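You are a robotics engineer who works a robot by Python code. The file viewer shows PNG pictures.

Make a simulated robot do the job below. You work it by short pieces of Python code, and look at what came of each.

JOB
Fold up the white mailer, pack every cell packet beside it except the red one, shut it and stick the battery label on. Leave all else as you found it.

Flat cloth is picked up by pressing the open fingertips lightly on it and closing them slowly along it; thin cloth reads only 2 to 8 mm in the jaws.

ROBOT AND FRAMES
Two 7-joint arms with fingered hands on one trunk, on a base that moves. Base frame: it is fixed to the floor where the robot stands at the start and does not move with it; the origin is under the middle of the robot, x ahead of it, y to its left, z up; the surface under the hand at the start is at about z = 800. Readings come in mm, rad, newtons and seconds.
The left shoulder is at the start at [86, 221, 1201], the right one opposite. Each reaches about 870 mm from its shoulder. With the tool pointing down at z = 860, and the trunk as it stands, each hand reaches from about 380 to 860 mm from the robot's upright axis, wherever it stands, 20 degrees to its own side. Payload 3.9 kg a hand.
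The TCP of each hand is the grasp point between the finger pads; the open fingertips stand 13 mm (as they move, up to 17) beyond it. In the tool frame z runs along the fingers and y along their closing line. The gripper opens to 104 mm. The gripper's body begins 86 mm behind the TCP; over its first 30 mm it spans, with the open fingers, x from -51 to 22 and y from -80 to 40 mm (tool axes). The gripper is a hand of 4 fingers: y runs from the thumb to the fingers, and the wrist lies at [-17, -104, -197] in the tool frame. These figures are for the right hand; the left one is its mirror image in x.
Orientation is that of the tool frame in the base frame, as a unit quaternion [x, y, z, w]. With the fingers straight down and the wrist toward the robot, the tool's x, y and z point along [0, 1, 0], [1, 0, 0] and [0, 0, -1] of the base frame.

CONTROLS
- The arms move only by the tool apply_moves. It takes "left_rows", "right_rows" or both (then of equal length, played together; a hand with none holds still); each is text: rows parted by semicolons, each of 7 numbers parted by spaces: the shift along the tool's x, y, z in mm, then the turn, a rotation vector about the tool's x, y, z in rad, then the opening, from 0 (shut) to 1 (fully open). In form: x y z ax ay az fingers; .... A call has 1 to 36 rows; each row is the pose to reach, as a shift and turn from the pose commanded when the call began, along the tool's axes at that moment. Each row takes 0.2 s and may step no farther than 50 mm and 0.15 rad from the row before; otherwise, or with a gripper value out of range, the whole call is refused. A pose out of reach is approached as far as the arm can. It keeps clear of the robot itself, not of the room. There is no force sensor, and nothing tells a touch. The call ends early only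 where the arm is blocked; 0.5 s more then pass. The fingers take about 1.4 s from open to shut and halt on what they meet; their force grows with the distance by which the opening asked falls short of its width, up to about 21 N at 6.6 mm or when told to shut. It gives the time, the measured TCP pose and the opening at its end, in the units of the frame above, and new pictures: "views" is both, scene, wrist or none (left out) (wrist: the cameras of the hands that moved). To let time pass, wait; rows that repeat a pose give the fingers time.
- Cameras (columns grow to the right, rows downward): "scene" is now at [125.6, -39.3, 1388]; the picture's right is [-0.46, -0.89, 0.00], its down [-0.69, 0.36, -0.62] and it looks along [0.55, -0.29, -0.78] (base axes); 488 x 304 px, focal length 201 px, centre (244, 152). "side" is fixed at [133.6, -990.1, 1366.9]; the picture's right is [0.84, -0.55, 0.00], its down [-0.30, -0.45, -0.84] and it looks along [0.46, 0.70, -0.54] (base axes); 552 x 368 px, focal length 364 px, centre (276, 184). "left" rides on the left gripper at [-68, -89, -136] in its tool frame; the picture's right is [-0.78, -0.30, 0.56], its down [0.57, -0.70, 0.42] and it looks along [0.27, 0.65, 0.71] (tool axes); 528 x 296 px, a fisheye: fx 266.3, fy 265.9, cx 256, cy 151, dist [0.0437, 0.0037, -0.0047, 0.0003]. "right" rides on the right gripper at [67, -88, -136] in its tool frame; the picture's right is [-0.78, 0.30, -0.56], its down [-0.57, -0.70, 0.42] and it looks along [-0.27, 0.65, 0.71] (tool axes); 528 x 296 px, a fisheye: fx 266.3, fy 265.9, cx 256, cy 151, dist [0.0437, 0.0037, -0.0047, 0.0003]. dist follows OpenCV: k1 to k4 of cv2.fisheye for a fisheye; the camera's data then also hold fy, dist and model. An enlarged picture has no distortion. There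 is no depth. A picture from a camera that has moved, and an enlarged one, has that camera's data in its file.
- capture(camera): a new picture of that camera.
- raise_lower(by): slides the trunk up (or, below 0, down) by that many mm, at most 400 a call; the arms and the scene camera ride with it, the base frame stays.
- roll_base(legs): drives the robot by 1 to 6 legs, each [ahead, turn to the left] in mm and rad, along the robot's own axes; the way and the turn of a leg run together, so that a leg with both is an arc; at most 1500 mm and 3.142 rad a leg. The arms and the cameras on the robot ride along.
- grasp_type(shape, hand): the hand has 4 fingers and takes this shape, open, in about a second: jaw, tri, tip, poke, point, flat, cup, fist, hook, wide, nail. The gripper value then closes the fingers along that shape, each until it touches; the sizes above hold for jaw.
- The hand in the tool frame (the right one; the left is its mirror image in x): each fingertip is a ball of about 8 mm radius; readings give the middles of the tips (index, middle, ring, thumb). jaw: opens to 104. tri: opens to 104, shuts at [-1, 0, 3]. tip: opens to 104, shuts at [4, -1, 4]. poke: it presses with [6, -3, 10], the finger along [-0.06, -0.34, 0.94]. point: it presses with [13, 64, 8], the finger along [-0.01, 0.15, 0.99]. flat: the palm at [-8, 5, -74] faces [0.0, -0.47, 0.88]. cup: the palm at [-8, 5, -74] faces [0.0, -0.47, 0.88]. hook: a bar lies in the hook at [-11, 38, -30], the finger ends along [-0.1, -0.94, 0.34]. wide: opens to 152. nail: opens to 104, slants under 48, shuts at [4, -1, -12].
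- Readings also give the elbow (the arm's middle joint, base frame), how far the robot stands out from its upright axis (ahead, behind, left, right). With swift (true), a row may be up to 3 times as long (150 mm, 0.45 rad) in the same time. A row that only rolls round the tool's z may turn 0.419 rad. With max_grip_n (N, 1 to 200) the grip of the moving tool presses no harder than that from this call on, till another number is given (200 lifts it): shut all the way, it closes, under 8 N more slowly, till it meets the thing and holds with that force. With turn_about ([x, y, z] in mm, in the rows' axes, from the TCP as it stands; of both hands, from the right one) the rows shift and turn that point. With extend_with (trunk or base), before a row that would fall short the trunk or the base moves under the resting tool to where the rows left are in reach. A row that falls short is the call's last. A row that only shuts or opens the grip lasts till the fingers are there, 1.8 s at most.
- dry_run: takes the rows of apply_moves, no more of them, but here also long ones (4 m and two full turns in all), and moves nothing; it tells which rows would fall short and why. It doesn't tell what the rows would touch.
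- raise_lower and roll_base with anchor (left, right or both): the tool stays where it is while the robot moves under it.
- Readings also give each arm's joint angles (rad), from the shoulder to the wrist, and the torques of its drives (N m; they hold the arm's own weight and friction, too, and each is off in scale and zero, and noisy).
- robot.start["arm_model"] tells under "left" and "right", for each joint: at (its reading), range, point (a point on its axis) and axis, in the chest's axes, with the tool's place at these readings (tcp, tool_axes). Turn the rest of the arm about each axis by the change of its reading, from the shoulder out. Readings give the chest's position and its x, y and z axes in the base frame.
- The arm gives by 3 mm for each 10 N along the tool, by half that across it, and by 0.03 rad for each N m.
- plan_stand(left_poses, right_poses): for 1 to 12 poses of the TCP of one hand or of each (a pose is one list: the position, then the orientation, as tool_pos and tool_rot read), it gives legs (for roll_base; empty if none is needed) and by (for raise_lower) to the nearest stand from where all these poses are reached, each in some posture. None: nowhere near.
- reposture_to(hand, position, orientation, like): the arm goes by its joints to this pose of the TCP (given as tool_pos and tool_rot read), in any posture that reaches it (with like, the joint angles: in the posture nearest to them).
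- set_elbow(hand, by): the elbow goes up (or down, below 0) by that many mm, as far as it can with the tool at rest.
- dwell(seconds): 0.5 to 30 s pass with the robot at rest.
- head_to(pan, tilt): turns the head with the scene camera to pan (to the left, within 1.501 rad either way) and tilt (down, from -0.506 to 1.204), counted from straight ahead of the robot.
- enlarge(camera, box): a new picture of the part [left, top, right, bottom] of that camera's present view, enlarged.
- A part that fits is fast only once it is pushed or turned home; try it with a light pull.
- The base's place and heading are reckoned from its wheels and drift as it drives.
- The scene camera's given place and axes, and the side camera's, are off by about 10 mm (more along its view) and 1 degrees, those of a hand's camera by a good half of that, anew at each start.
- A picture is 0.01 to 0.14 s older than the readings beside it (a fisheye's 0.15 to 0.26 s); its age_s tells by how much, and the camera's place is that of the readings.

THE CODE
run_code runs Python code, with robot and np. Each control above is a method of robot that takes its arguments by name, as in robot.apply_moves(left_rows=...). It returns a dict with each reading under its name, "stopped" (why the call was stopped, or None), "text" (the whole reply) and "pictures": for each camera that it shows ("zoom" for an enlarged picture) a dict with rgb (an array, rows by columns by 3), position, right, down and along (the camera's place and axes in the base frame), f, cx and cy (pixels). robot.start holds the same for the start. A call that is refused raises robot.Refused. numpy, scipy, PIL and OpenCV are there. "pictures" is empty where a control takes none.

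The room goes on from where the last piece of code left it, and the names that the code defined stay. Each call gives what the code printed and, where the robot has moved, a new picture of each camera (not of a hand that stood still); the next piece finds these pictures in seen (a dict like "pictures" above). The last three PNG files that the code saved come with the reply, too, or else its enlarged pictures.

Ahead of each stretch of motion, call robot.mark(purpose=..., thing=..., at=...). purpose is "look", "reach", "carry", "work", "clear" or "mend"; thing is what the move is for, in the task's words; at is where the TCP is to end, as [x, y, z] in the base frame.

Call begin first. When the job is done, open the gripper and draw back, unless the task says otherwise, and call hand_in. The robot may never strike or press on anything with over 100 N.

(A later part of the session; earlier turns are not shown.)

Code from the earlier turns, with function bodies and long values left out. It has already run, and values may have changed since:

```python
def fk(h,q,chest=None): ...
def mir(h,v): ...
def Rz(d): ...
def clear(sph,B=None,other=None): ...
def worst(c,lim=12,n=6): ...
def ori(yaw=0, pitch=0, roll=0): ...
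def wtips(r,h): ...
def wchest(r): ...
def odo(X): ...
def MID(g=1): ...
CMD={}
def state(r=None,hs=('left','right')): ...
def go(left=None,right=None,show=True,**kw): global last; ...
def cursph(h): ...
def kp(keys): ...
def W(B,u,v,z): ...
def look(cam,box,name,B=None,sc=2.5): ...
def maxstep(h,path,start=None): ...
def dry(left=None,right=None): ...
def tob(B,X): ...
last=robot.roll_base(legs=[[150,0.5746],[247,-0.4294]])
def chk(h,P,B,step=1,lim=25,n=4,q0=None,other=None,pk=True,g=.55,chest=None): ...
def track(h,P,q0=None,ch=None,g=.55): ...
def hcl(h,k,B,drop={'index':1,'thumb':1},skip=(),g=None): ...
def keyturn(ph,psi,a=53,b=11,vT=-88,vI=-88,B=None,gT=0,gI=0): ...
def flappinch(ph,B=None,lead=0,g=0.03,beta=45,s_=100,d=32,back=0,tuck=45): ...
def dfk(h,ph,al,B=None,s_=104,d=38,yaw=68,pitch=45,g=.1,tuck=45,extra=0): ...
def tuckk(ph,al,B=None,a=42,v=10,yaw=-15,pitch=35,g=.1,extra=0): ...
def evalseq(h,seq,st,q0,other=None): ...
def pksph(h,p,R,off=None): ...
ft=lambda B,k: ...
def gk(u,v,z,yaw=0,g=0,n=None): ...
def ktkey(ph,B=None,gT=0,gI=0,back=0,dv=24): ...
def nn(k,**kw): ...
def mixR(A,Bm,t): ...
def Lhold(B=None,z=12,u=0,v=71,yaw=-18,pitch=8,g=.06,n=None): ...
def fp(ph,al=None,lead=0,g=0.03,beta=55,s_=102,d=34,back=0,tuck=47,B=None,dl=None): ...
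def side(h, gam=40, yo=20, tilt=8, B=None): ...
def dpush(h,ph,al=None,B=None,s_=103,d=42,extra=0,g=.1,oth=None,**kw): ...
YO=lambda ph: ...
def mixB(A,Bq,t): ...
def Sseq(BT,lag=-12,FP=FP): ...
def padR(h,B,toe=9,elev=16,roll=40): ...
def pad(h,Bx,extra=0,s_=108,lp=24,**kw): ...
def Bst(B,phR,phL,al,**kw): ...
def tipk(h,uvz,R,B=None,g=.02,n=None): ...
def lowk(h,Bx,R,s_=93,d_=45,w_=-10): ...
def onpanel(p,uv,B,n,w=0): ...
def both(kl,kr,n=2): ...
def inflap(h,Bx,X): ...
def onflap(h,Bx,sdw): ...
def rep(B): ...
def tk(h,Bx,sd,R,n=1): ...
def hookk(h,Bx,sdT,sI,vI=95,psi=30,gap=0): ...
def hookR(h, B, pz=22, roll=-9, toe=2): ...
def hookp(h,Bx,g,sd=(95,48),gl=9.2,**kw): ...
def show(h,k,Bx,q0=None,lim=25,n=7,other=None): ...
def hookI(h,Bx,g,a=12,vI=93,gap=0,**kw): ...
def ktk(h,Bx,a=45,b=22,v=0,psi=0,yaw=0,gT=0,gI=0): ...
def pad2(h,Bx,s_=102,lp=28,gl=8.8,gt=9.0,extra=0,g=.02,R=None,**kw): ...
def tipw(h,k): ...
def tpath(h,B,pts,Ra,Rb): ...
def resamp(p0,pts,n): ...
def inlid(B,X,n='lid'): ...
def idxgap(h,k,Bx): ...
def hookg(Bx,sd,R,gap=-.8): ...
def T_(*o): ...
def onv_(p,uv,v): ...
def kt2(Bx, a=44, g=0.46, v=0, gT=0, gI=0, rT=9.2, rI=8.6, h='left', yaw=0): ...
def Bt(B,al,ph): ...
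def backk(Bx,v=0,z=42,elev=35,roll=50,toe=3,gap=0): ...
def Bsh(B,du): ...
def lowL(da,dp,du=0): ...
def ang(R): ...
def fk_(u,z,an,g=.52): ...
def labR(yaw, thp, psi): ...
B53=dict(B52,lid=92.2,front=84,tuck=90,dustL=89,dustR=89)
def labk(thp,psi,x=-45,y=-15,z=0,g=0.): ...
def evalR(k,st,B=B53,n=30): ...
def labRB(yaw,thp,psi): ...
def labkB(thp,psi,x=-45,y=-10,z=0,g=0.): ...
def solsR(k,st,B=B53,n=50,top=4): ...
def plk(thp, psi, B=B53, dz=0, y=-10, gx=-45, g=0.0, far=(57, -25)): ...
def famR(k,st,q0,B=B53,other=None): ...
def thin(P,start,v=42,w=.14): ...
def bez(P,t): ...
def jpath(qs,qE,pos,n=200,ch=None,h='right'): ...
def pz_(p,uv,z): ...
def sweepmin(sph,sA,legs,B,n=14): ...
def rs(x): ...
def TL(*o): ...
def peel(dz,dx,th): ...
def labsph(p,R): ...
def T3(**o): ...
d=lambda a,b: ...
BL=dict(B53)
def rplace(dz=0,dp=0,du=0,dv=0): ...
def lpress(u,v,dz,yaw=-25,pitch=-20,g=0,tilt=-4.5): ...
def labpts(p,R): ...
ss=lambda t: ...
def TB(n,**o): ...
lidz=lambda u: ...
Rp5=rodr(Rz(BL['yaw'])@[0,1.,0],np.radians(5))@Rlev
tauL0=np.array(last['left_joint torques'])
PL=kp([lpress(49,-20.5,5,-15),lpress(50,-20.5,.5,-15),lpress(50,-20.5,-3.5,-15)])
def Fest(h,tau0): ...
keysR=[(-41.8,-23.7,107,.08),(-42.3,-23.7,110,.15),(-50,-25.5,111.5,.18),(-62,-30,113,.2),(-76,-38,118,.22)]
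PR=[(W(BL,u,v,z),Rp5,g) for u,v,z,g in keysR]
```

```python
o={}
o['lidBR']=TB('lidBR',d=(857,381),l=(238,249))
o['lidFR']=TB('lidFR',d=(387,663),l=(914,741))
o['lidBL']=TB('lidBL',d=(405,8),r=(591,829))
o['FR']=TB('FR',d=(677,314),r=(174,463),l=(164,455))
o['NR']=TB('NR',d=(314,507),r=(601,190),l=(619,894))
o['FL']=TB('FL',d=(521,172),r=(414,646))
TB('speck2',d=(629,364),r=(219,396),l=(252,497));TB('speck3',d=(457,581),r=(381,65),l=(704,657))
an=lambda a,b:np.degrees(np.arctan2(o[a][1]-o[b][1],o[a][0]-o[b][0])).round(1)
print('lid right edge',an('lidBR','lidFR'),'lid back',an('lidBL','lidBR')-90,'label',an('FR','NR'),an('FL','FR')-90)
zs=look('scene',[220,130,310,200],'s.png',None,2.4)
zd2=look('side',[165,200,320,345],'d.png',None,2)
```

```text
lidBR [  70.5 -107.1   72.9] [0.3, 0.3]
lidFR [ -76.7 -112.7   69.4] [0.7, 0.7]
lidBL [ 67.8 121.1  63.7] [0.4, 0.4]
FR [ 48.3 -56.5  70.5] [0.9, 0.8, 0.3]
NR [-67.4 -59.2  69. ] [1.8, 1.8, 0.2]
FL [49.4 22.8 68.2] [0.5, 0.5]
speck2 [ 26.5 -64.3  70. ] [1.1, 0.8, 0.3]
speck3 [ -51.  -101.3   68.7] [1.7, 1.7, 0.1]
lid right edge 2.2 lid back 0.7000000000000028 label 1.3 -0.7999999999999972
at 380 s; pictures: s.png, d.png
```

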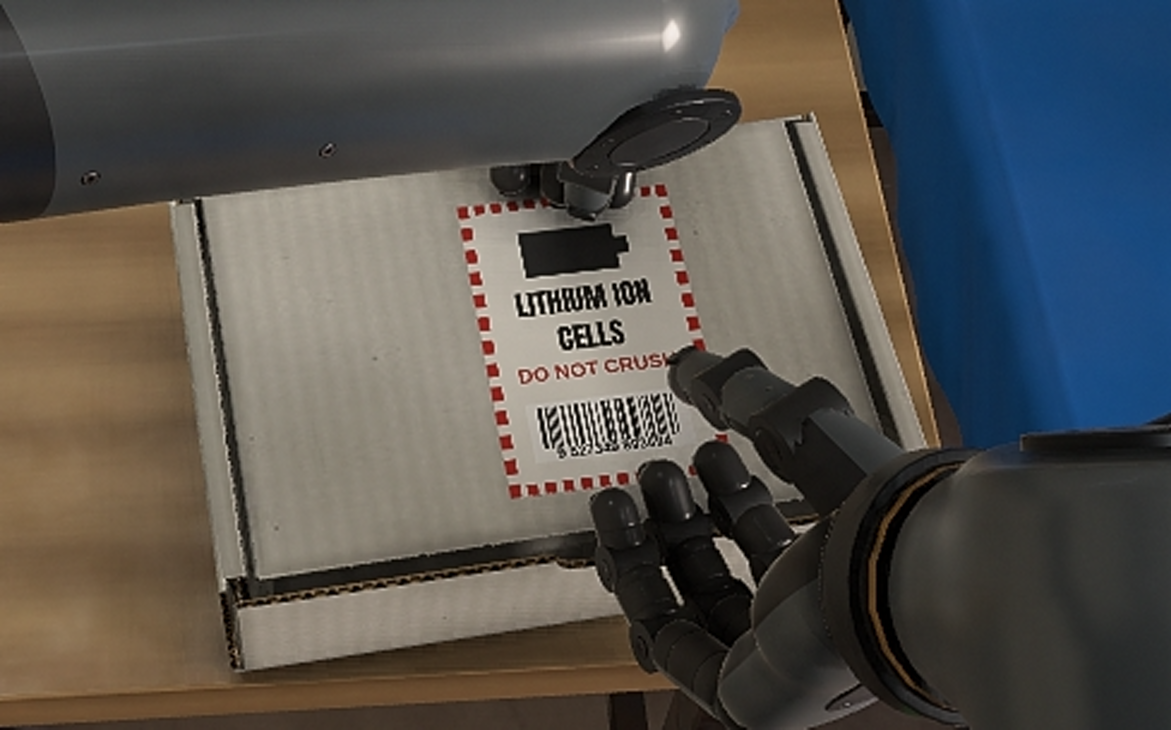

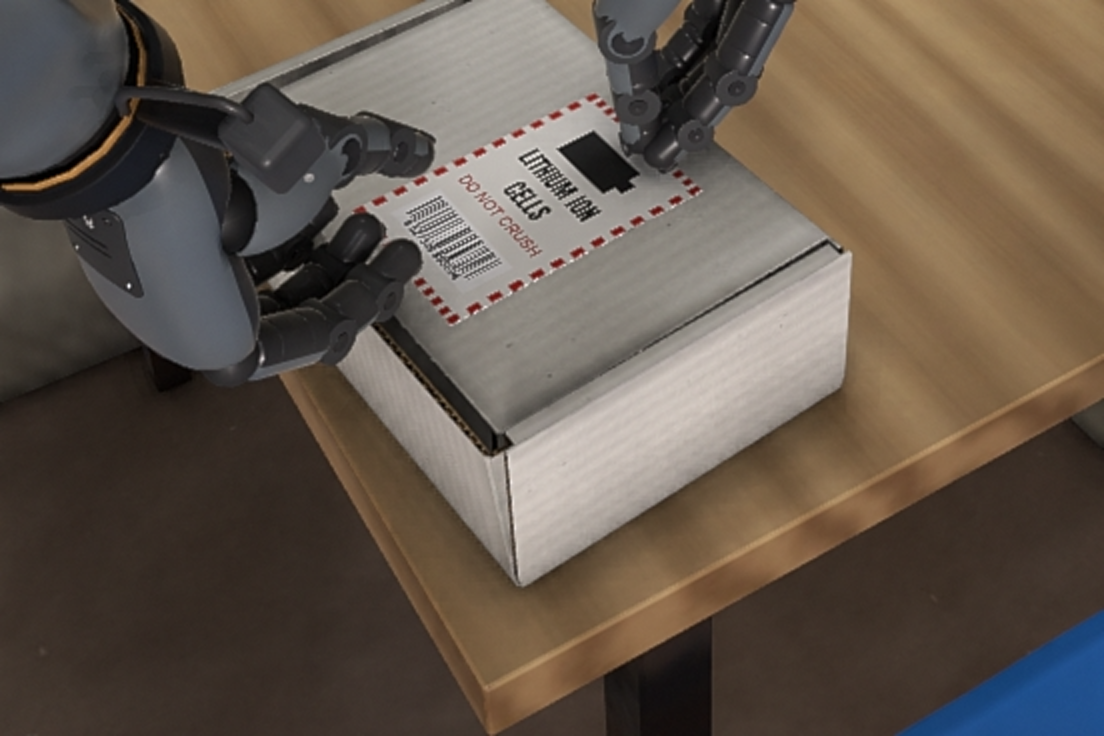

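```python
BL0=dict(BL)
# label-centred frame
cL=W(BL0,(48.3-67.4)/2-1.0,-57.9+38.2,0);BL=dict(BL0);BL['x'],BL['y'],BL['yaw']=cL[0],cL[1],BL0['yaw']+1.3
B54=dict(B53);c_=W(BL0,-7.2,-2.3,0);B54['x'],B54['y'],B54['yaw']=c_[0],c_[1],BL0['yaw']+2.2
print({k:tob(BL,W(BL0,*v)).round(1).tolist() for k,v in o.items()})
lidz=lambda u:71.6+.024*u
pc,Rc=CMD['left'];print('mid cmd now',tob(BL,pc+Rc@mir('left',MID(0))).round(1))
# right hand: away, opening
p0,Rr0=CMD['right'];pEnd=np.array([345,-715,1010.]);REnd=Rz(-22)@Rr0
N=8
PR=[(bez([p0,p0+[-8,-45,50],pEnd],ss(i/N)),mixR(Rr0,REnd,ss(i/N)),.22+.78*(i/N)**1.6) for i in range(1,N+1)]
q=chk('right',PR,B54,pk=False,lim=80,n=3,g=0.01,other=cursph('left'));print(fk('right',q,wchest(last))[2][3].round(),maxstep('right',PR))
path=[(56,0,-15,-20),(30,0,-8,-15),(-51,0,0,-10),(-51,-18,0,-10),(52,-18,0,-10),(52,18,0,-10),(-51,18,0,-10),(-51,0,0,-10)]
P=[kp([lpress(u,v,-4.5,yw,pt,tilt=-6.5)])[0] for u,v,yw,pt in path]
chk('left',P,B54,pk=False,lim=40,n=7,g=0.05,other=track('right',PR)[-1])
k=lpress(0,0,-4.5,0,-10,tilt=-6.5);print([tob(BL,k['p']+k['R']@np.array(t)).round(1).tolist() for t in [(-6.6,4.3,4.0),(11,4.4,2.8),(29.5,4.2,-.1),(.6,-1.7,1.3)]])
k=lpress(0,0,-3.5,-15,-20,tilt=-4.5);print([tob(BL,k['p']+k['R']@np.array(t)).round(1).tolist() for t in [(-6.6,4.3,4.0),(11,4.4,2.8),(29.5,4.2,-.1),(.6,-1.7,1.3)]])
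print(Fest('left',tauL0))
```

```text
{'lidBR': [79.1, -89.2, 72.9], 'lidFR': [-68.3, -91.4, 69.4], 'lidBL': [81.5, 139.0, 63.7], 'FR': [58.0, -38.1, 70.5], 'NR': [-57.7, -38.2, 69.0], 'FL': [60.9, 41.2, 68.2]}
mid cmd now [60.5 -2.2 77.5]
0 [-72. -40. 126.] [ 0.2  1.3 -1.2  2.4  0.1 -0.9 -1.8]  index/front:20 mid/front:23 index/lid:26
1 [-73. -54. 137.] [ 0.1  1.4 -1.1  2.5  0.1 -0.9 -1.8]  index/front:29 mid/front:32 index/lid:35
2 [-72. -76. 151.] [-0.4  1.  -0.5  2.5  0.2 -1.1 -2.3]  index/front:40 mid/front:43 index/lid:46
3 [ -69. -105.  166.] [-0.5  0.3 -0.3  2.5  0.1 -1.4 -2.9]  index/front:51 index/brR:51 index/inR:51
4 [ -63. -140.  181.] [-0.5  0.2 -0.2  2.5  0.1 -1.4 -3. ]  thumb/o_palm:61 mid/outR:63 mid/brR:63
5 [ -55. -177.  193.] [-0.4  0.2 -0.   2.5  0.2 -1.5 -3. ]  ring/outR:75 ring/brR:75 ring/front:77
6 [ -48. -210.  204.] [-0.4  0.5  0.   2.5  0.4 -1.4 -2.8]  
7 [ -42. -233.  210.] [-0.5  0.6  0.1  2.5  0.5 -1.4 -2.7]  
[-129. -777. 1093.] (39.8, 0.061)
0 [ 43. -27.  84.] [ 1.2  0.2 -1.5  1.2  1.  -1.1  1.2]  mid/lid:-6 ring/lid:-5 index/lid:-4 ring/back:1 mid/back:3 thumb/lid:4 index/back:8
1 [ 18. -27.  83.] [ 1.1  0.2 -1.5  1.4  0.8 -1.1  1.5]  mid/lid:-6 ring/lid:-4 index/lid:-4 thumb/lid:3 ring/back:19 mid/back:24 index/back:28
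2 [-62. -27.  80.] [ 1.   0.2 -1.6  1.7  0.5 -1.3  1.9]  mid/lid:-5 ring/lid:-4 index/lid:-3 thumb/lid:2 thumb/tuck:2 thumb/front:2 mid/tuck:10
3 [-62. -45.  80.] [ 1.   0.2 -1.6  1.6  0.5 -1.3  1.9]  mid/lid:-5 ring/lid:-4 index/lid:-3 thumb/lid:2 thumb/tuck:2 thumb/front:2 mid/tuck:10
4 [ 41. -46.  83.] [ 1.1  0.1 -1.5  1.3  0.6 -1.2  1.7]  mid/lid:-6 ring/lid:-4 index/lid:-4 thumb/lid:1 ring/back:7 mid/back:9 index/back:11
5 [ 41. -10.  83.] [ 1.1  0.2 -1.5  1.4  0.6 -1.2  1.7]  mid/lid:-6 ring/lid:-4 index/lid:-4 thumb/lid:1 ring/back:7 mid/back:9 index/back:10
6 [-62.  -9.  80.] [ 1.   0.3 -1.6  1.7  0.4 -1.4  1.8]  mid/lid:-5 ring/lid:-4 index/lid:-3 thumb/lid:1 thumb/tuck:1 thumb/front:3 mid/tuck:10
7 [-62. -27.  80.] [ 0.9  0.2 -1.6  1.7  0.4 -1.4  1.8]  mid/lid:-5 ring/lid:-4 index/lid:-3 thumb/lid:2 thumb/tuck:2 thumb/front:2 mid/tuck:10
[[-3.3, -17.5, 77.4], [-3.4, 0.1, 76.6], [-3.5, 18.8, 77.4], [-8.9, -10.1, 80.3]]
[[-7.5, -16.2, 78.4], [-3.0, 0.9, 78.2], [2.2, 18.8, 79.6], [-10.4, -7.8, 82.4]]
[-0.7 -0.1  4.8]
at 380 s; pictures: none, as the robot has not moved
```

```python
pEnd=np.array([425,-730,1005.]);REnd=Rz(-28)@Rr0
N=8
PR=[(bez([p0,p0+[8,-70,42],pEnd],ss(i/N)),mixR(Rr0,REnd,ss(i/N)),.22+.78*(i/N)**1.6) for i in range(1,N+1)]
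kk=[lpress(60.5,-2.2,-3.5,-16.3,-20,tilt=-4.5)]*2+[lpress(57,-1.5,-4,-15,-19,tilt=-5),lpress(51,-1,-4.3,-13,-18,tilt=-5.5),lpress(43,0,-4.5,-11,-16.5,tilt=-6),lpress(34,0,-4.5,-9,-15,tilt=-6.5),lpress(24,0,-4.5,-7,-13.5,tilt=-6.5),lpress(15,0,-4.5,-5,-12,tilt=-6.5)]
PL=kp(kk);PL[0]=PL[1]=(CMD['left'][0],CMD['left'][1],0)
oL=track('left',PL,g=0)
q=chk('right',PR,B54,pk=False,lim=80,n=3,g=0.01,other=oL);print(fk('right',q,wchest(last))[2][3].round(),maxstep('right',PR),maxstep('left',PL))
print([worst(clear(a,None,b),90,1) for a,b in zip(track('right',PR),oL)])
dry(left=PL,right=PR)
```

```text
0 [-69. -44. 124.] [ 0.2  1.3 -1.2  2.4  0.1 -0.9 -1.8]  index/front:18 mid/front:21 index/lid:24
1 [-66. -63. 134.] [ 0.2  1.4 -1.1  2.4  0.1 -0.9 -1.7]  index/front:25 mid/front:28 ring/front:31
2 [-57. -90. 147.] [ 0.1  1.5 -1.1  2.5  0.1 -0.9 -1.7]  index/front:35 index/brR:36 index/inR:36
3 [ -43. -124.  161.] [ 0.2  1.6 -1.   2.5  0.2 -0.8 -1.6]  index/brR:45 index/outR:45 mid/brR:46
4 [ -23. -162.  175.] [ 0.2  1.7 -1.   2.4  0.3 -0.8 -1.6]  ring/brR:57 ring/outR:57 ring/inR:58
5 [  -0. -200.  188.] [ 0.2  1.7 -0.9  2.4  0.5 -0.7 -1.6]  upper/cam:68 fore/cam:68 palm/o_palm:69
6 [  21. -233.  198.] [ 0.3  1.8 -0.9  2.3  0.6 -0.7 -1.7]  upper/cam:67 fore/cam:67
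7 [  37. -255.  205.] [ 0.3  1.8 -0.9  2.3  0.7 -0.7 -1.7]  upper/cam:66 fore/cam:66
[  26. -879. 1344.] (46.1, 0.078) (9.9, 0.046)
['palm/o_fore:68', 'palm/o_fore:68', 'thumb/o_palm:53', 'thumb/o_palm:48', 'thumb/o_palm:67', 'upper/cam:68', 'upper/cam:67', 'upper/cam:66']
dry: every row is in reach
at 380 s; pictures: scene, side
```

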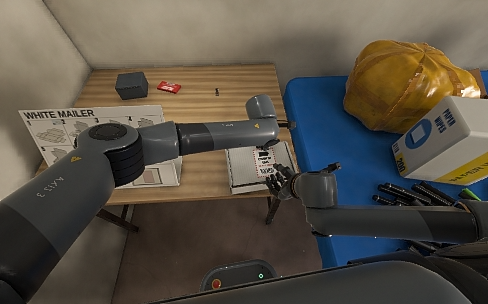

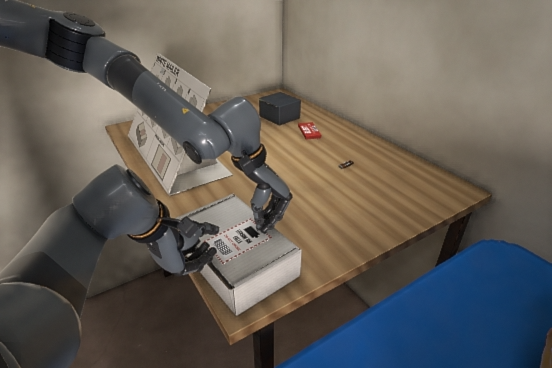

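```python
pEnd=np.array([430,-730,990.])
PR=[(bez([p0,p0+[28,-72,42],pEnd],ss(i/N)),mixR(Rr0,REnd,ss(i/N)),.22+.78*(i/N)**1.8) for i in range(1,N+1)]
kk=[lpress(58,-1.5,-4,-15.5,-19.5,tilt=-5),lpress(53,-1,-4.3,-14,-18.5,tilt=-5.5),lpress(46,0,-4.5,-12,-17,tilt=-6),lpress(39,0,-4.5,-10,-16,tilt=-6.5)]
PL=[(CMD['left'][0],CMD['left'][1],0)]*4+kp(kk)
oL=track('left',PL,g=0)
q=chk('right',PR,B54,pk=False,lim=60,n=2,g=0.01,other=oL)
cl=min(min(clear(a,None,b).values()) for a,b in zip(track('right',PR),oL));print(cl,maxstep('right',PR))
if cl>30 and dry(left=PL,right=PR):
    robot.mark(purpose='work',thing='battery label',at=odo(PL[-1][0]))
    go(left=PL,right=PR)
    print('tips',[tob(BL,t).round(1).tolist() for t in wtips(last,'left')],'F',Fest('left',tauL0))
    zs=look('scene',[220,130,310,200],'s.png',None,2.4)
    zl=look('left',[230,80,500,296],'l.png',None,2)
    zd=look('side',[195,195,315,295],'d.png',None,2)
```

```text
0 [-66. -45. 124.] [ 0.2  1.3 -1.2  2.4  0.1 -0.9 -1.8]  index/front:18 mid/front:20
1 [-59. -65. 134.] [ 0.2  1.4 -1.1  2.4  0.1 -0.9 -1.8]  index/front:26 mid/front:27
2 [-48. -92. 145.] [ 0.2  1.5 -1.1  2.4  0.2 -0.9 -1.7]  index/brR:34 index/inR:34
3 [ -31. -126.  157.] [ 0.2  1.6 -1.   2.4  0.3 -0.8 -1.7]  index/brR:43 index/outR:43
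4 [ -12. -163.  168.] [ 0.2  1.6 -1.   2.4  0.4 -0.8 -1.6]  ring/brR:52 ring/outR:52
5 [   9. -201.  178.] [ 0.2  1.7 -1.   2.3  0.5 -0.7 -1.6]  
6 [  28. -234.  185.] [ 0.3  1.7 -0.9  2.3  0.6 -0.7 -1.7]  
7 [  42. -256.  190.] [ 0.3  1.7 -0.9  2.2  0.6 -0.7 -1.7]  
51.6153751367124 (44.1, 0.078)
dry: every row is in reach
left tcp [ 397.3 -503.2  885.6] err [2.  0.2 2.6] rot err [ 0.3 -0.4 -0.2] w 0.2 q [ 1.18  0.2  -1.56  1.37  0.84 -1.08  1.48] el [227.0, -162.2, 1200.7] 
   tips [[399.6, -510.8, 882.3], [401.6, -492.9, 880.6], [403.6, -474.3, 881.5], [395.5, -502.2, 885.2]] loc [[-7.0, 3.8, 3.1], [11.0, 4.4, 2.8], [29.5, 4.2, -0.1], [0.9, -1.7, 0.8]] tau [11.98, -2.18, 5.05, 3.78, -0.01, -0.07, 0.15]
right tcp [ 430.9 -730.2  990.3] err [ 0.9 -0.2  0.3] rot err [ 0.1 -0.2  0.2] w 92.4 q [ 0.28  1.7  -0.9   2.22  0.65 -0.69 -1.72] el [16.6, -877.4, 1324.5] 
   tips [[412.8, -734.4, 936.4], [417.6, -712.3, 938.5], [417.2, -689.3, 944.7], [453.2, -737.6, 1037.6]] loc [[12.0, 55.6, 4.0], [-10.7, 55.1, 5.7], [-33.9, 52.8, 0.9], [-0.5, -52.7, 3.4]] tau [6.71, 10.12, 7.58, 1.49, -0.97, 0.26, 0.02]
chest z 1304.2 clock 382.0 stopped None
tips [[34.7, -16.9, 82.3], [37.9, 0.7, 80.6], [41.2, 19.1, 81.5], [31.2, -8.1, 85.2]] F [4.  0.3 6.3]
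at 384 s; pictures: scene, right, left, side, s.png, l.png, d.png
```

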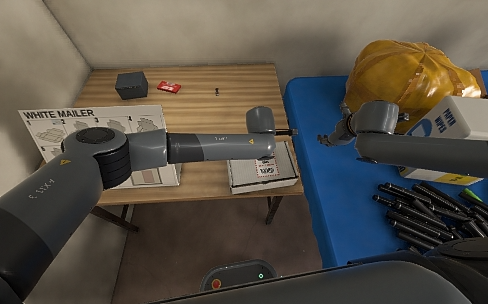

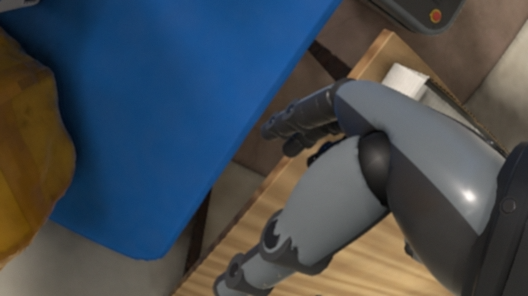

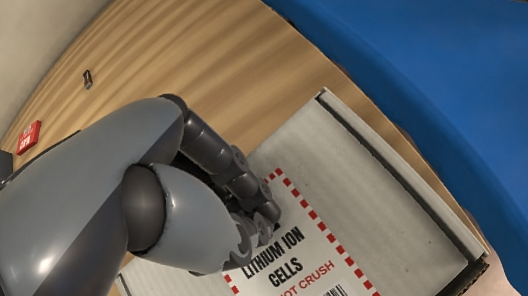

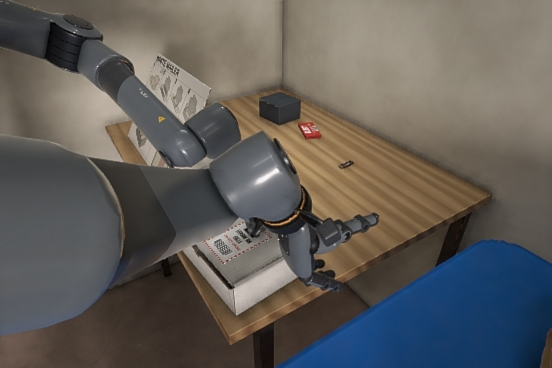

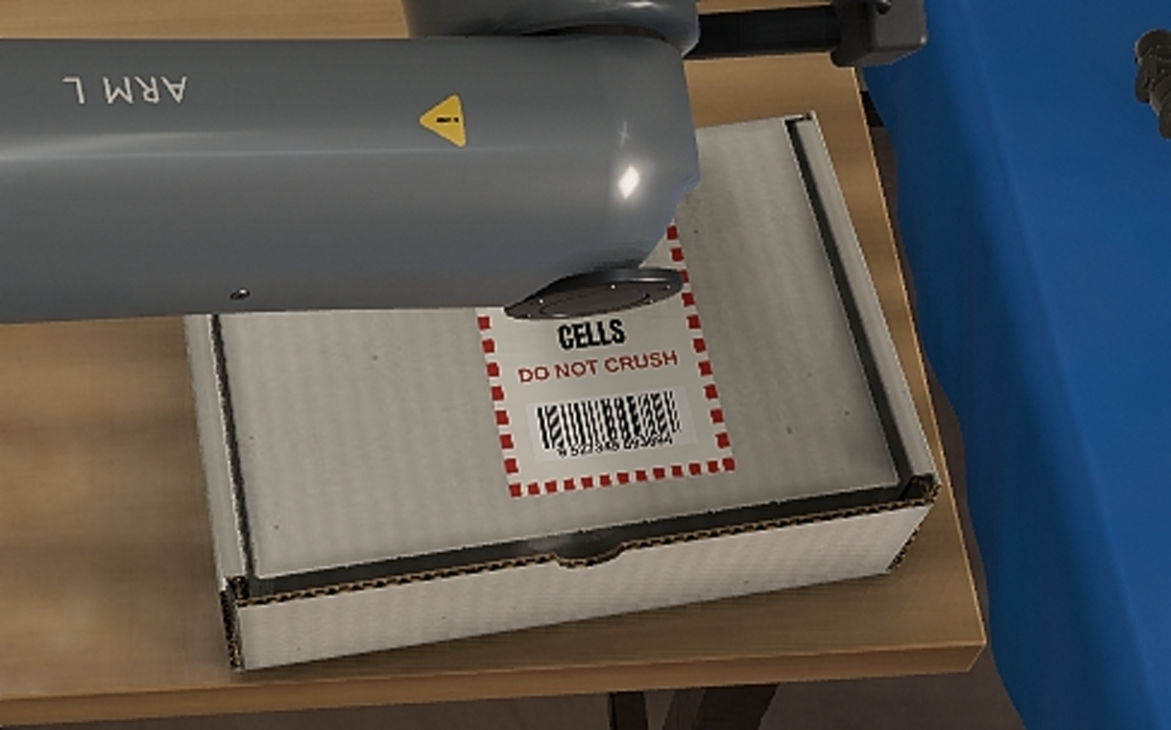

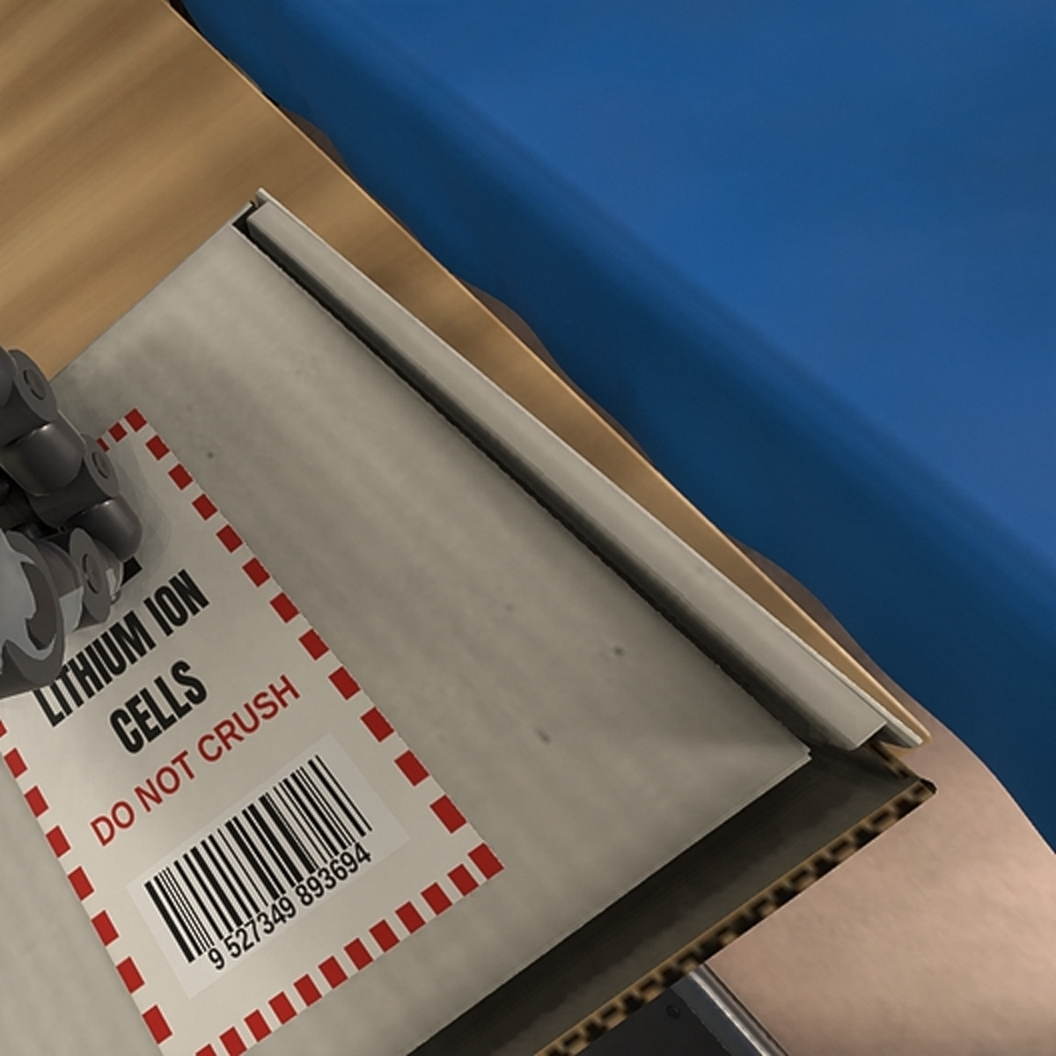

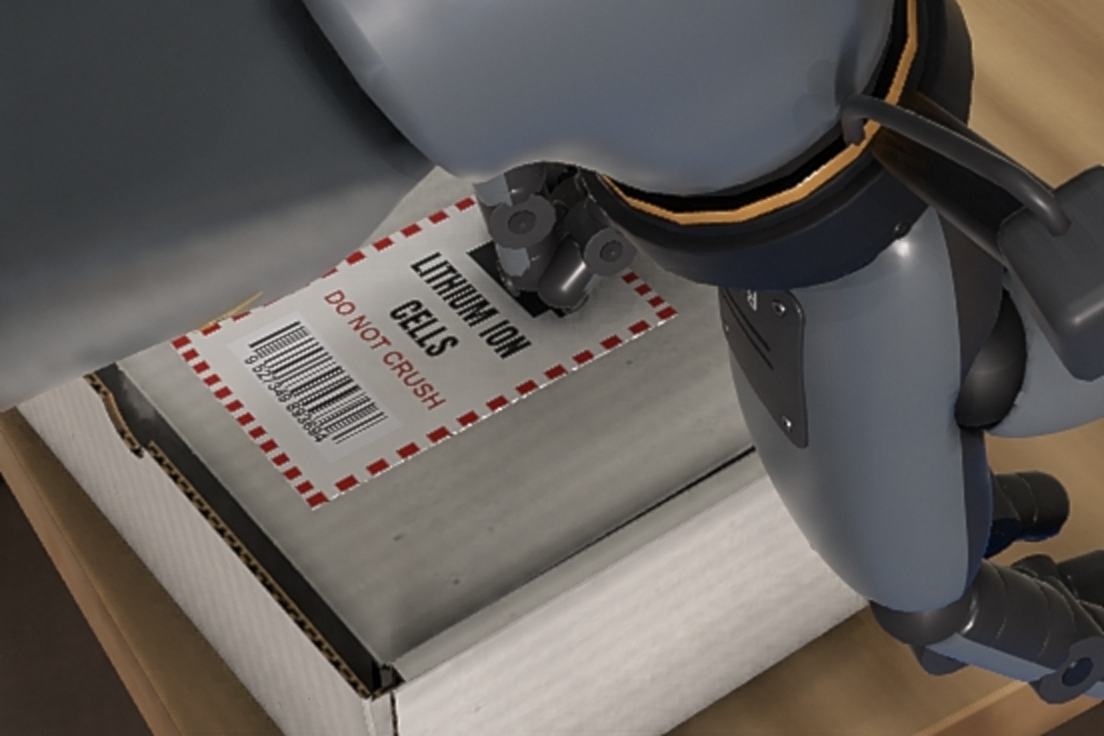

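```python
S1=[(28,0,-4.5,-8,-14.5,-6),(16,0,-4.5,-6,-13,-5.5),(4,0,-4.5,-4,-12,-5.5),(-8,0,-4.5,-2,-11,-5.5),(-20,0,-4.5,0,-10,-5.5),(-31,1,-3,0,-10,-6),(-41,4,-1.8,0,-10,-7),(-48,10,-1.8,0,-10,-8),
    (-50,17,-4,0,-10,-9),(-50,17.5,-4.8,0,-10,-9),(-50,9,-4.8,0,-10,-7),(-50,0,-4.8,0,-10,-5.5),(-50,-9,-4.8,0,-10,-4),(-50,-17.5,-4.8,0,-10,-2.5)]
PL=kp([lpress(u,v,dz,yw,pt,tilt=tl) for u,v,dz,yw,pt,tl in S1])
print(maxstep('left',PL),min(min(v for k,v in clear(a,None,cursph('right')).items()) for a in track('left',PL,g=0)))
robot.mark(purpose='work',thing='battery label',at=odo(PL[-1][0]))
go(left=PL)
print('tips',[tob(BL,t).round(1).tolist() for t in wtips(last,'left')],'F',Fest('left',tauL0))
zl=look('left',[130,60,430,296],'l.png',None,2)
zd=look('side',[185,195,315,315],'d.png',None,2)
```

```text
(11.9, 0.043) 65.00483886972604
left tcp [ 308.7 -526.7  883.6] err [-0.1  2.   4.5] rot err [-0.  -0.1  0.1] w 0.2 q [ 1.12  0.13 -1.64  1.58  0.58 -1.37  1.89] el [214.9, -173.4, 1172.5] 
   tips [[312.4, -533.9, 880.4], [311.7, -515.6, 879.6], [310.5, -497.0, 881.7], [306.1, -524.5, 882.8]] loc [[-7.3, 3.7, 2.9], [11.0, 4.4, 2.8], [29.5, 4.2, -0.1], [2.4, -2.2, 1.1]] tau [10.92, -3.18, 5.84, 3.26, -0.68, 0.66, 0.29]
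chest z 1306.0 clock 387.0 stopped None
tips [[-53.9, -33.7, 80.4], [-53.4, -15.4, 79.6], [-53.2, 3.2, 81.7], [-59.5, -23.9, 82.8]] F [ 2.1  5.1 10.4]
at 388 s; pictures: scene, left, side, l.png, d.png
```

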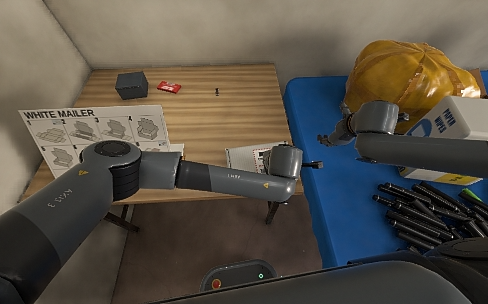

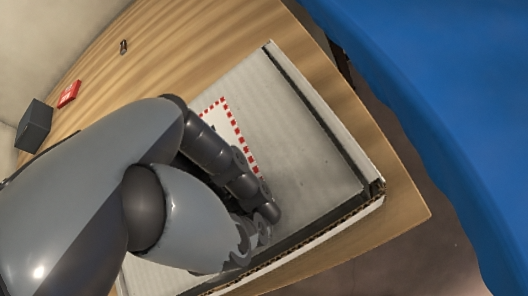

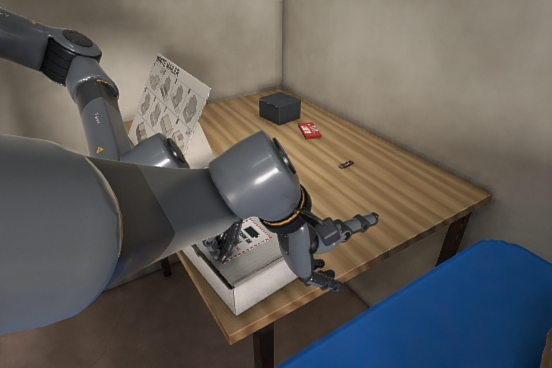

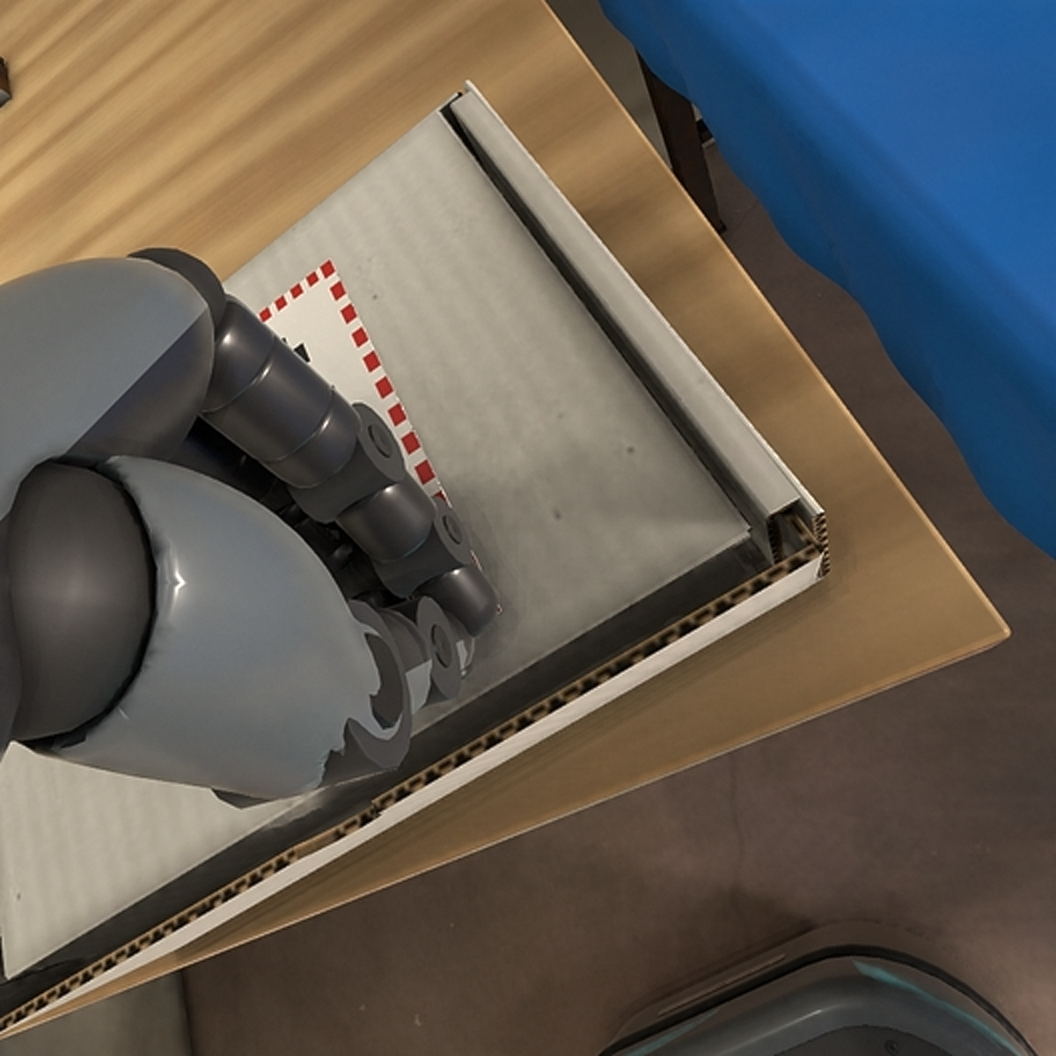

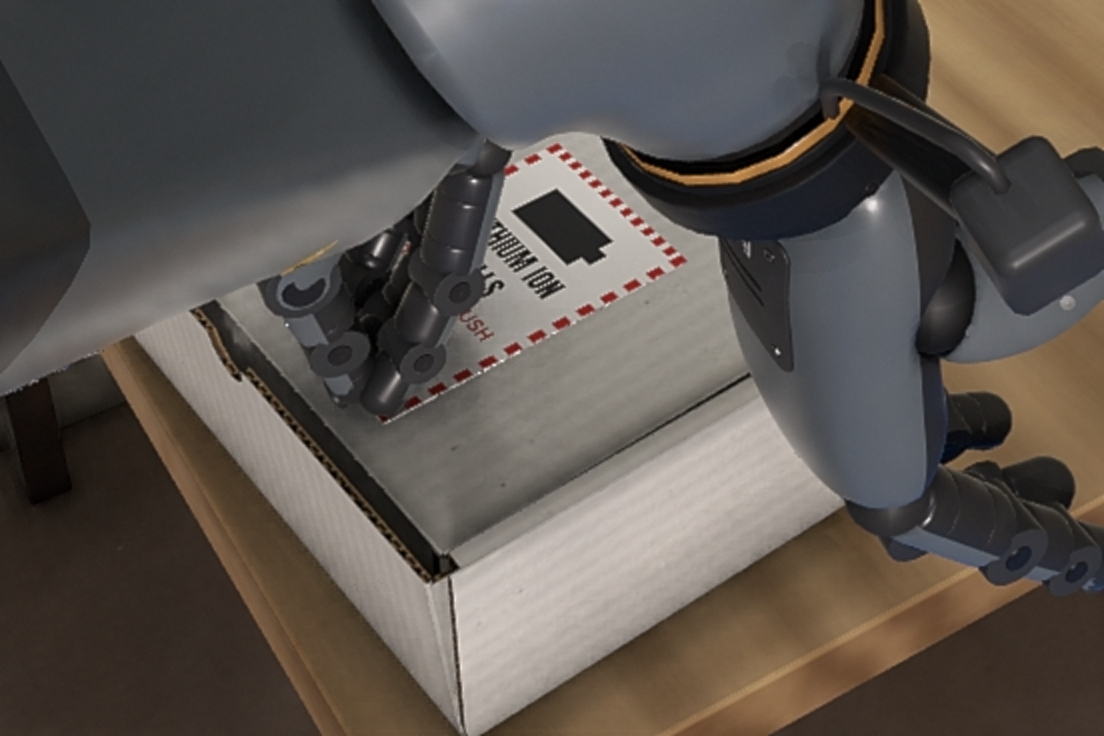

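```python
S2=[(-41,-18.5,-4.8,0,-10,-2.5)]+[(u,-18.5,-4.8-.8*(u+41)/97,0,-10,-2.5) for u in (-29,-17,-5,7,19,31,43,53,57)]+\
   [(57,-9,-5.6,0,-10,-4),(57,0,-5.6,0,-10,-5.5),(57,9,-5.6,0,-10,-7),(57,18,-5.6,0,-10,-8.5),(54,18.5,-5.6,0,-10,-8.5)]+\
   [(u,17.5,-4.6-1.0*(u+20)/77,0,-10,-8.5) for u in (43,31,19,7,-5,-16,-25)]+[(-33,17.5,-2.5,0,-10,-8.5),(-39,18,2,0,-10,-8.5),(-42,20,14,-1,-9,-8)]
PL=kp([lpress(u,v,dz,yw,pt,tilt=tl) for u,v,dz,yw,pt,tl in S2])
print(len(PL),maxstep('left',PL),min(min(v for k,v in clear(a,None,cursph('right')).items()) for a in track('left',PL,g=0)))
robot.mark(purpose='work',thing='battery label',at=odo(PL[-1][0]))
go(left=PL)
zl=look('left',[130,60,430,296],'l.png',None,2)
zd=look('side',[185,195,315,315],'d.png',None,2)
```

```text
25 (12.4, 0.027) 63.605061050609336
left tcp [ 312.9 -489.4  898.6] err [-1.   0.8 -0.4] rot err [ 0.1 -0.3  0.2] w 0.2 q [ 1.08  0.34 -1.63  1.78  0.49 -1.31  1.93] el [215.9, -113.9, 1173.7] 
   tips [[316.7, -496.5, 896.2], [316.0, -478.7, 893.7], [314.7, -460.0, 894.1], [310.4, -487.3, 897.5]] loc [[-7.0, 3.7, 2.9], [11.0, 4.4, 2.8], [29.5, 4.2, -0.1], [2.4, -2.2, 1.1]] tau [12.81, -1.84, 8.01, 4.19, -1.1, 0.05, 0.16]
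chest z 1306.2 clock 393.6 stopped None
at 395 s; pictures: scene, left, side, l.png, d.png
```

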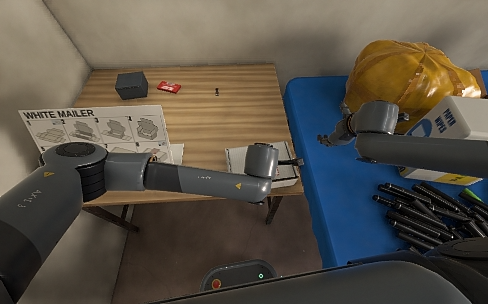

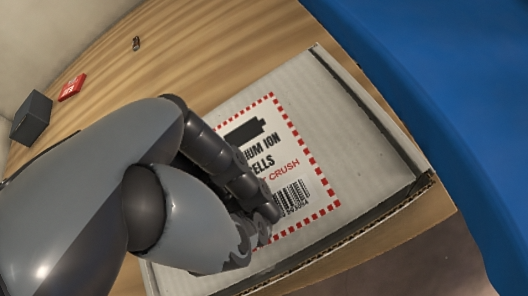

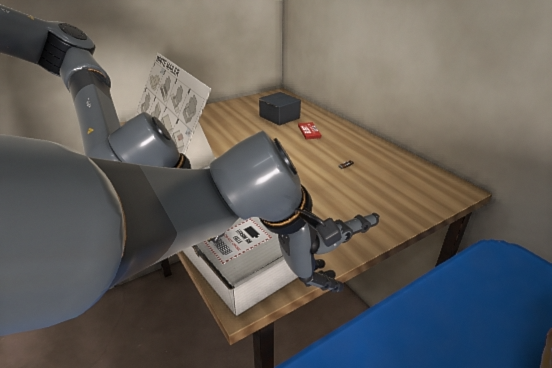

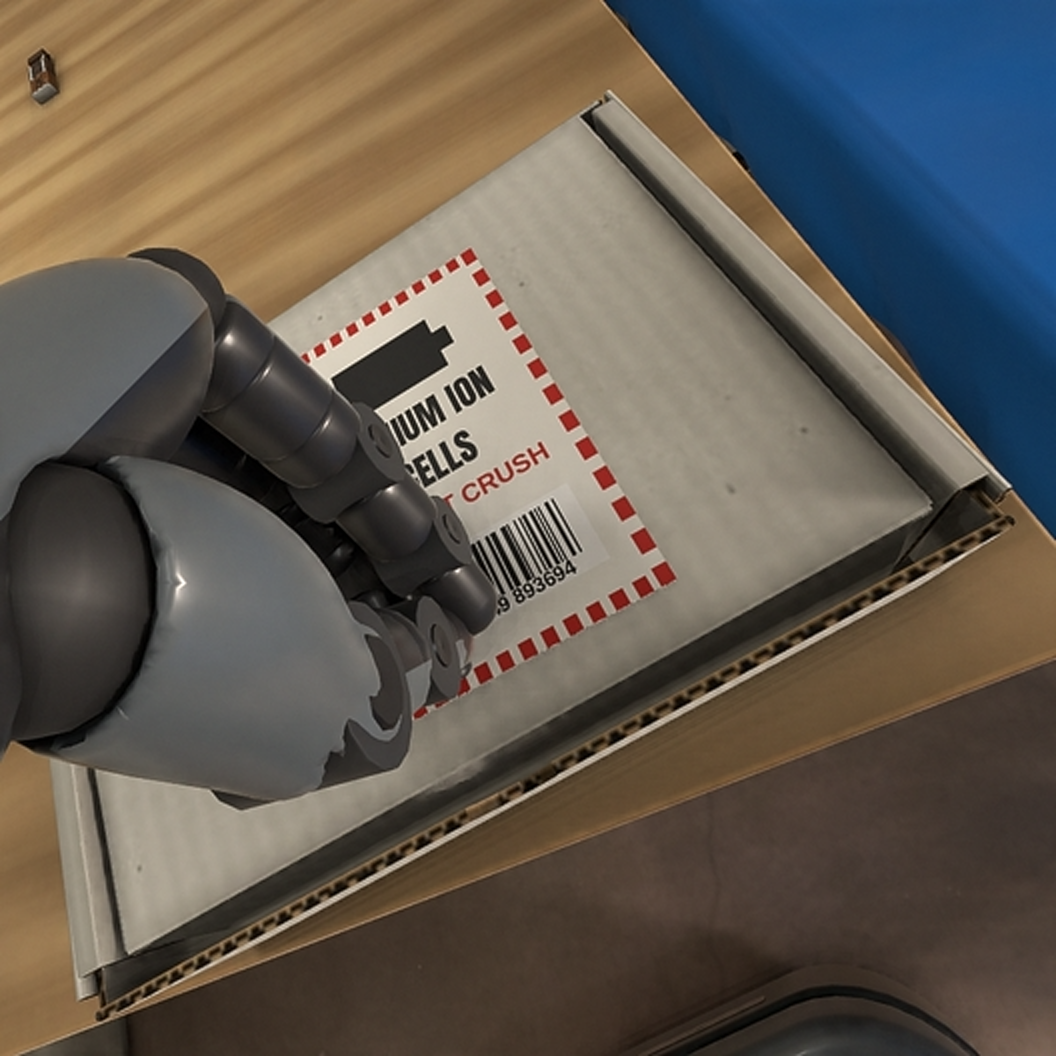

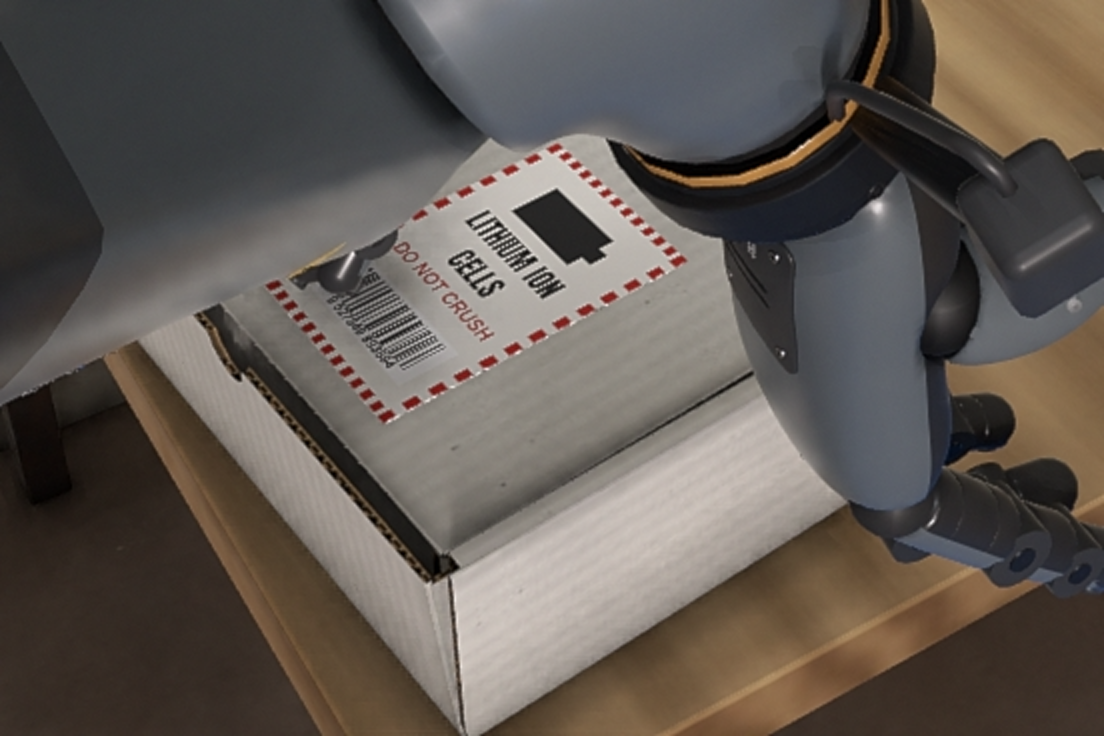

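```python
l0,RL0=CMD['left'];pF=np.array([335,-375,1120.]);RF=ori(-35,8)
N=8
PL=[(bez([l0,l0+[0,15,110],pF],ss(i/N)),mixR(RL0,RF,ss(i/N)),min(1,(i/N)**1.3*1.08)) for i in range(1,N+1)]
PL[-1]=(PL[-1][0],PL[-1][1],1.)
chk('left',PL,B54,pk=False,lim=80,n=3,g=0.01,other=cursph('right'))
cl=[min(clear(a,None,cursph('right')).values()) for a in track('left',PL)];print(np.round(cl),maxstep('left',PL))
if min(cl)>40 and dry(left=PL):
    robot.mark(purpose='clear',thing='battery label',at=odo(pF))
    go(left=PL)
    zs=look('scene',[220,130,310,200],'s.png',None,2.4)
    zl=look('left',[280,110,480,296],'l.png',None,2)
    zd=look('side',[240,80,380,185],'d.png',None,2)
```

```text
0 [-53.  -4. 116.] [ 1.1  0.4 -1.6  1.8  0.5 -1.3  1.9]  mid/lid:30 ring/lid:31 index/lid:32
1 [-52.   2. 142.] [ 1.1  0.4 -1.6  1.9  0.5 -1.3  1.8]  mid/lid:56 ring/lid:57 index/lid:58
2 [-49.  13. 174.] [ 1.1  0.5 -1.5  2.   0.5 -1.3  1.7]  
3 [-45.  29. 209.] [ 1.2  0.6 -1.5  2.1  0.5 -1.3  1.6]  
4 [-39.  49. 245.] [ 1.2  0.7 -1.5  2.2  0.5 -1.2  1.5]  
5 [-33.  71. 277.] [ 1.2  0.9 -1.4  2.3  0.6 -1.2  1.4]  
6 [-26.  92. 303.] [ 1.2  1.  -1.4  2.4  0.6 -1.1  1.2]  
7 [-22. 106. 320.] [ 1.2  1.1 -1.3  2.4  0.7 -1.   1.1]  
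[ 97. 102. 117. 144. 180. 219. 224. 218.] (41.2, 0.118)
dry: every row is in reach
left tcp [ 332.6 -376.1 1121.3] err [-2.4 -1.1  1.3] rot err [-0. -0.  0.] w 87.5 q [ 1.34  1.08 -1.44  2.42  0.68 -0.98  1.23] el [180.1, 50.8, 1331.9] 
   tips [[368.1, -414.6, 1123.8], [380.1, -395.1, 1124.8], [392.7, -376.8, 1128.0], [292.0, -347.4, 1110.9]] loc [[-11.3, 51.0, 4.7], [11.6, 49.8, 3.5], [33.8, 50.1, 0.3], [0.2, -50.7, 3.3]] tau [13.26, 1.45, 7.98, 1.48, -1.12, 0.29, 0.27]
chest z 1307.6 clock 398.8 stopped None
at 400 s; pictures: scene, left, side, s.png, l.png, d.png
```

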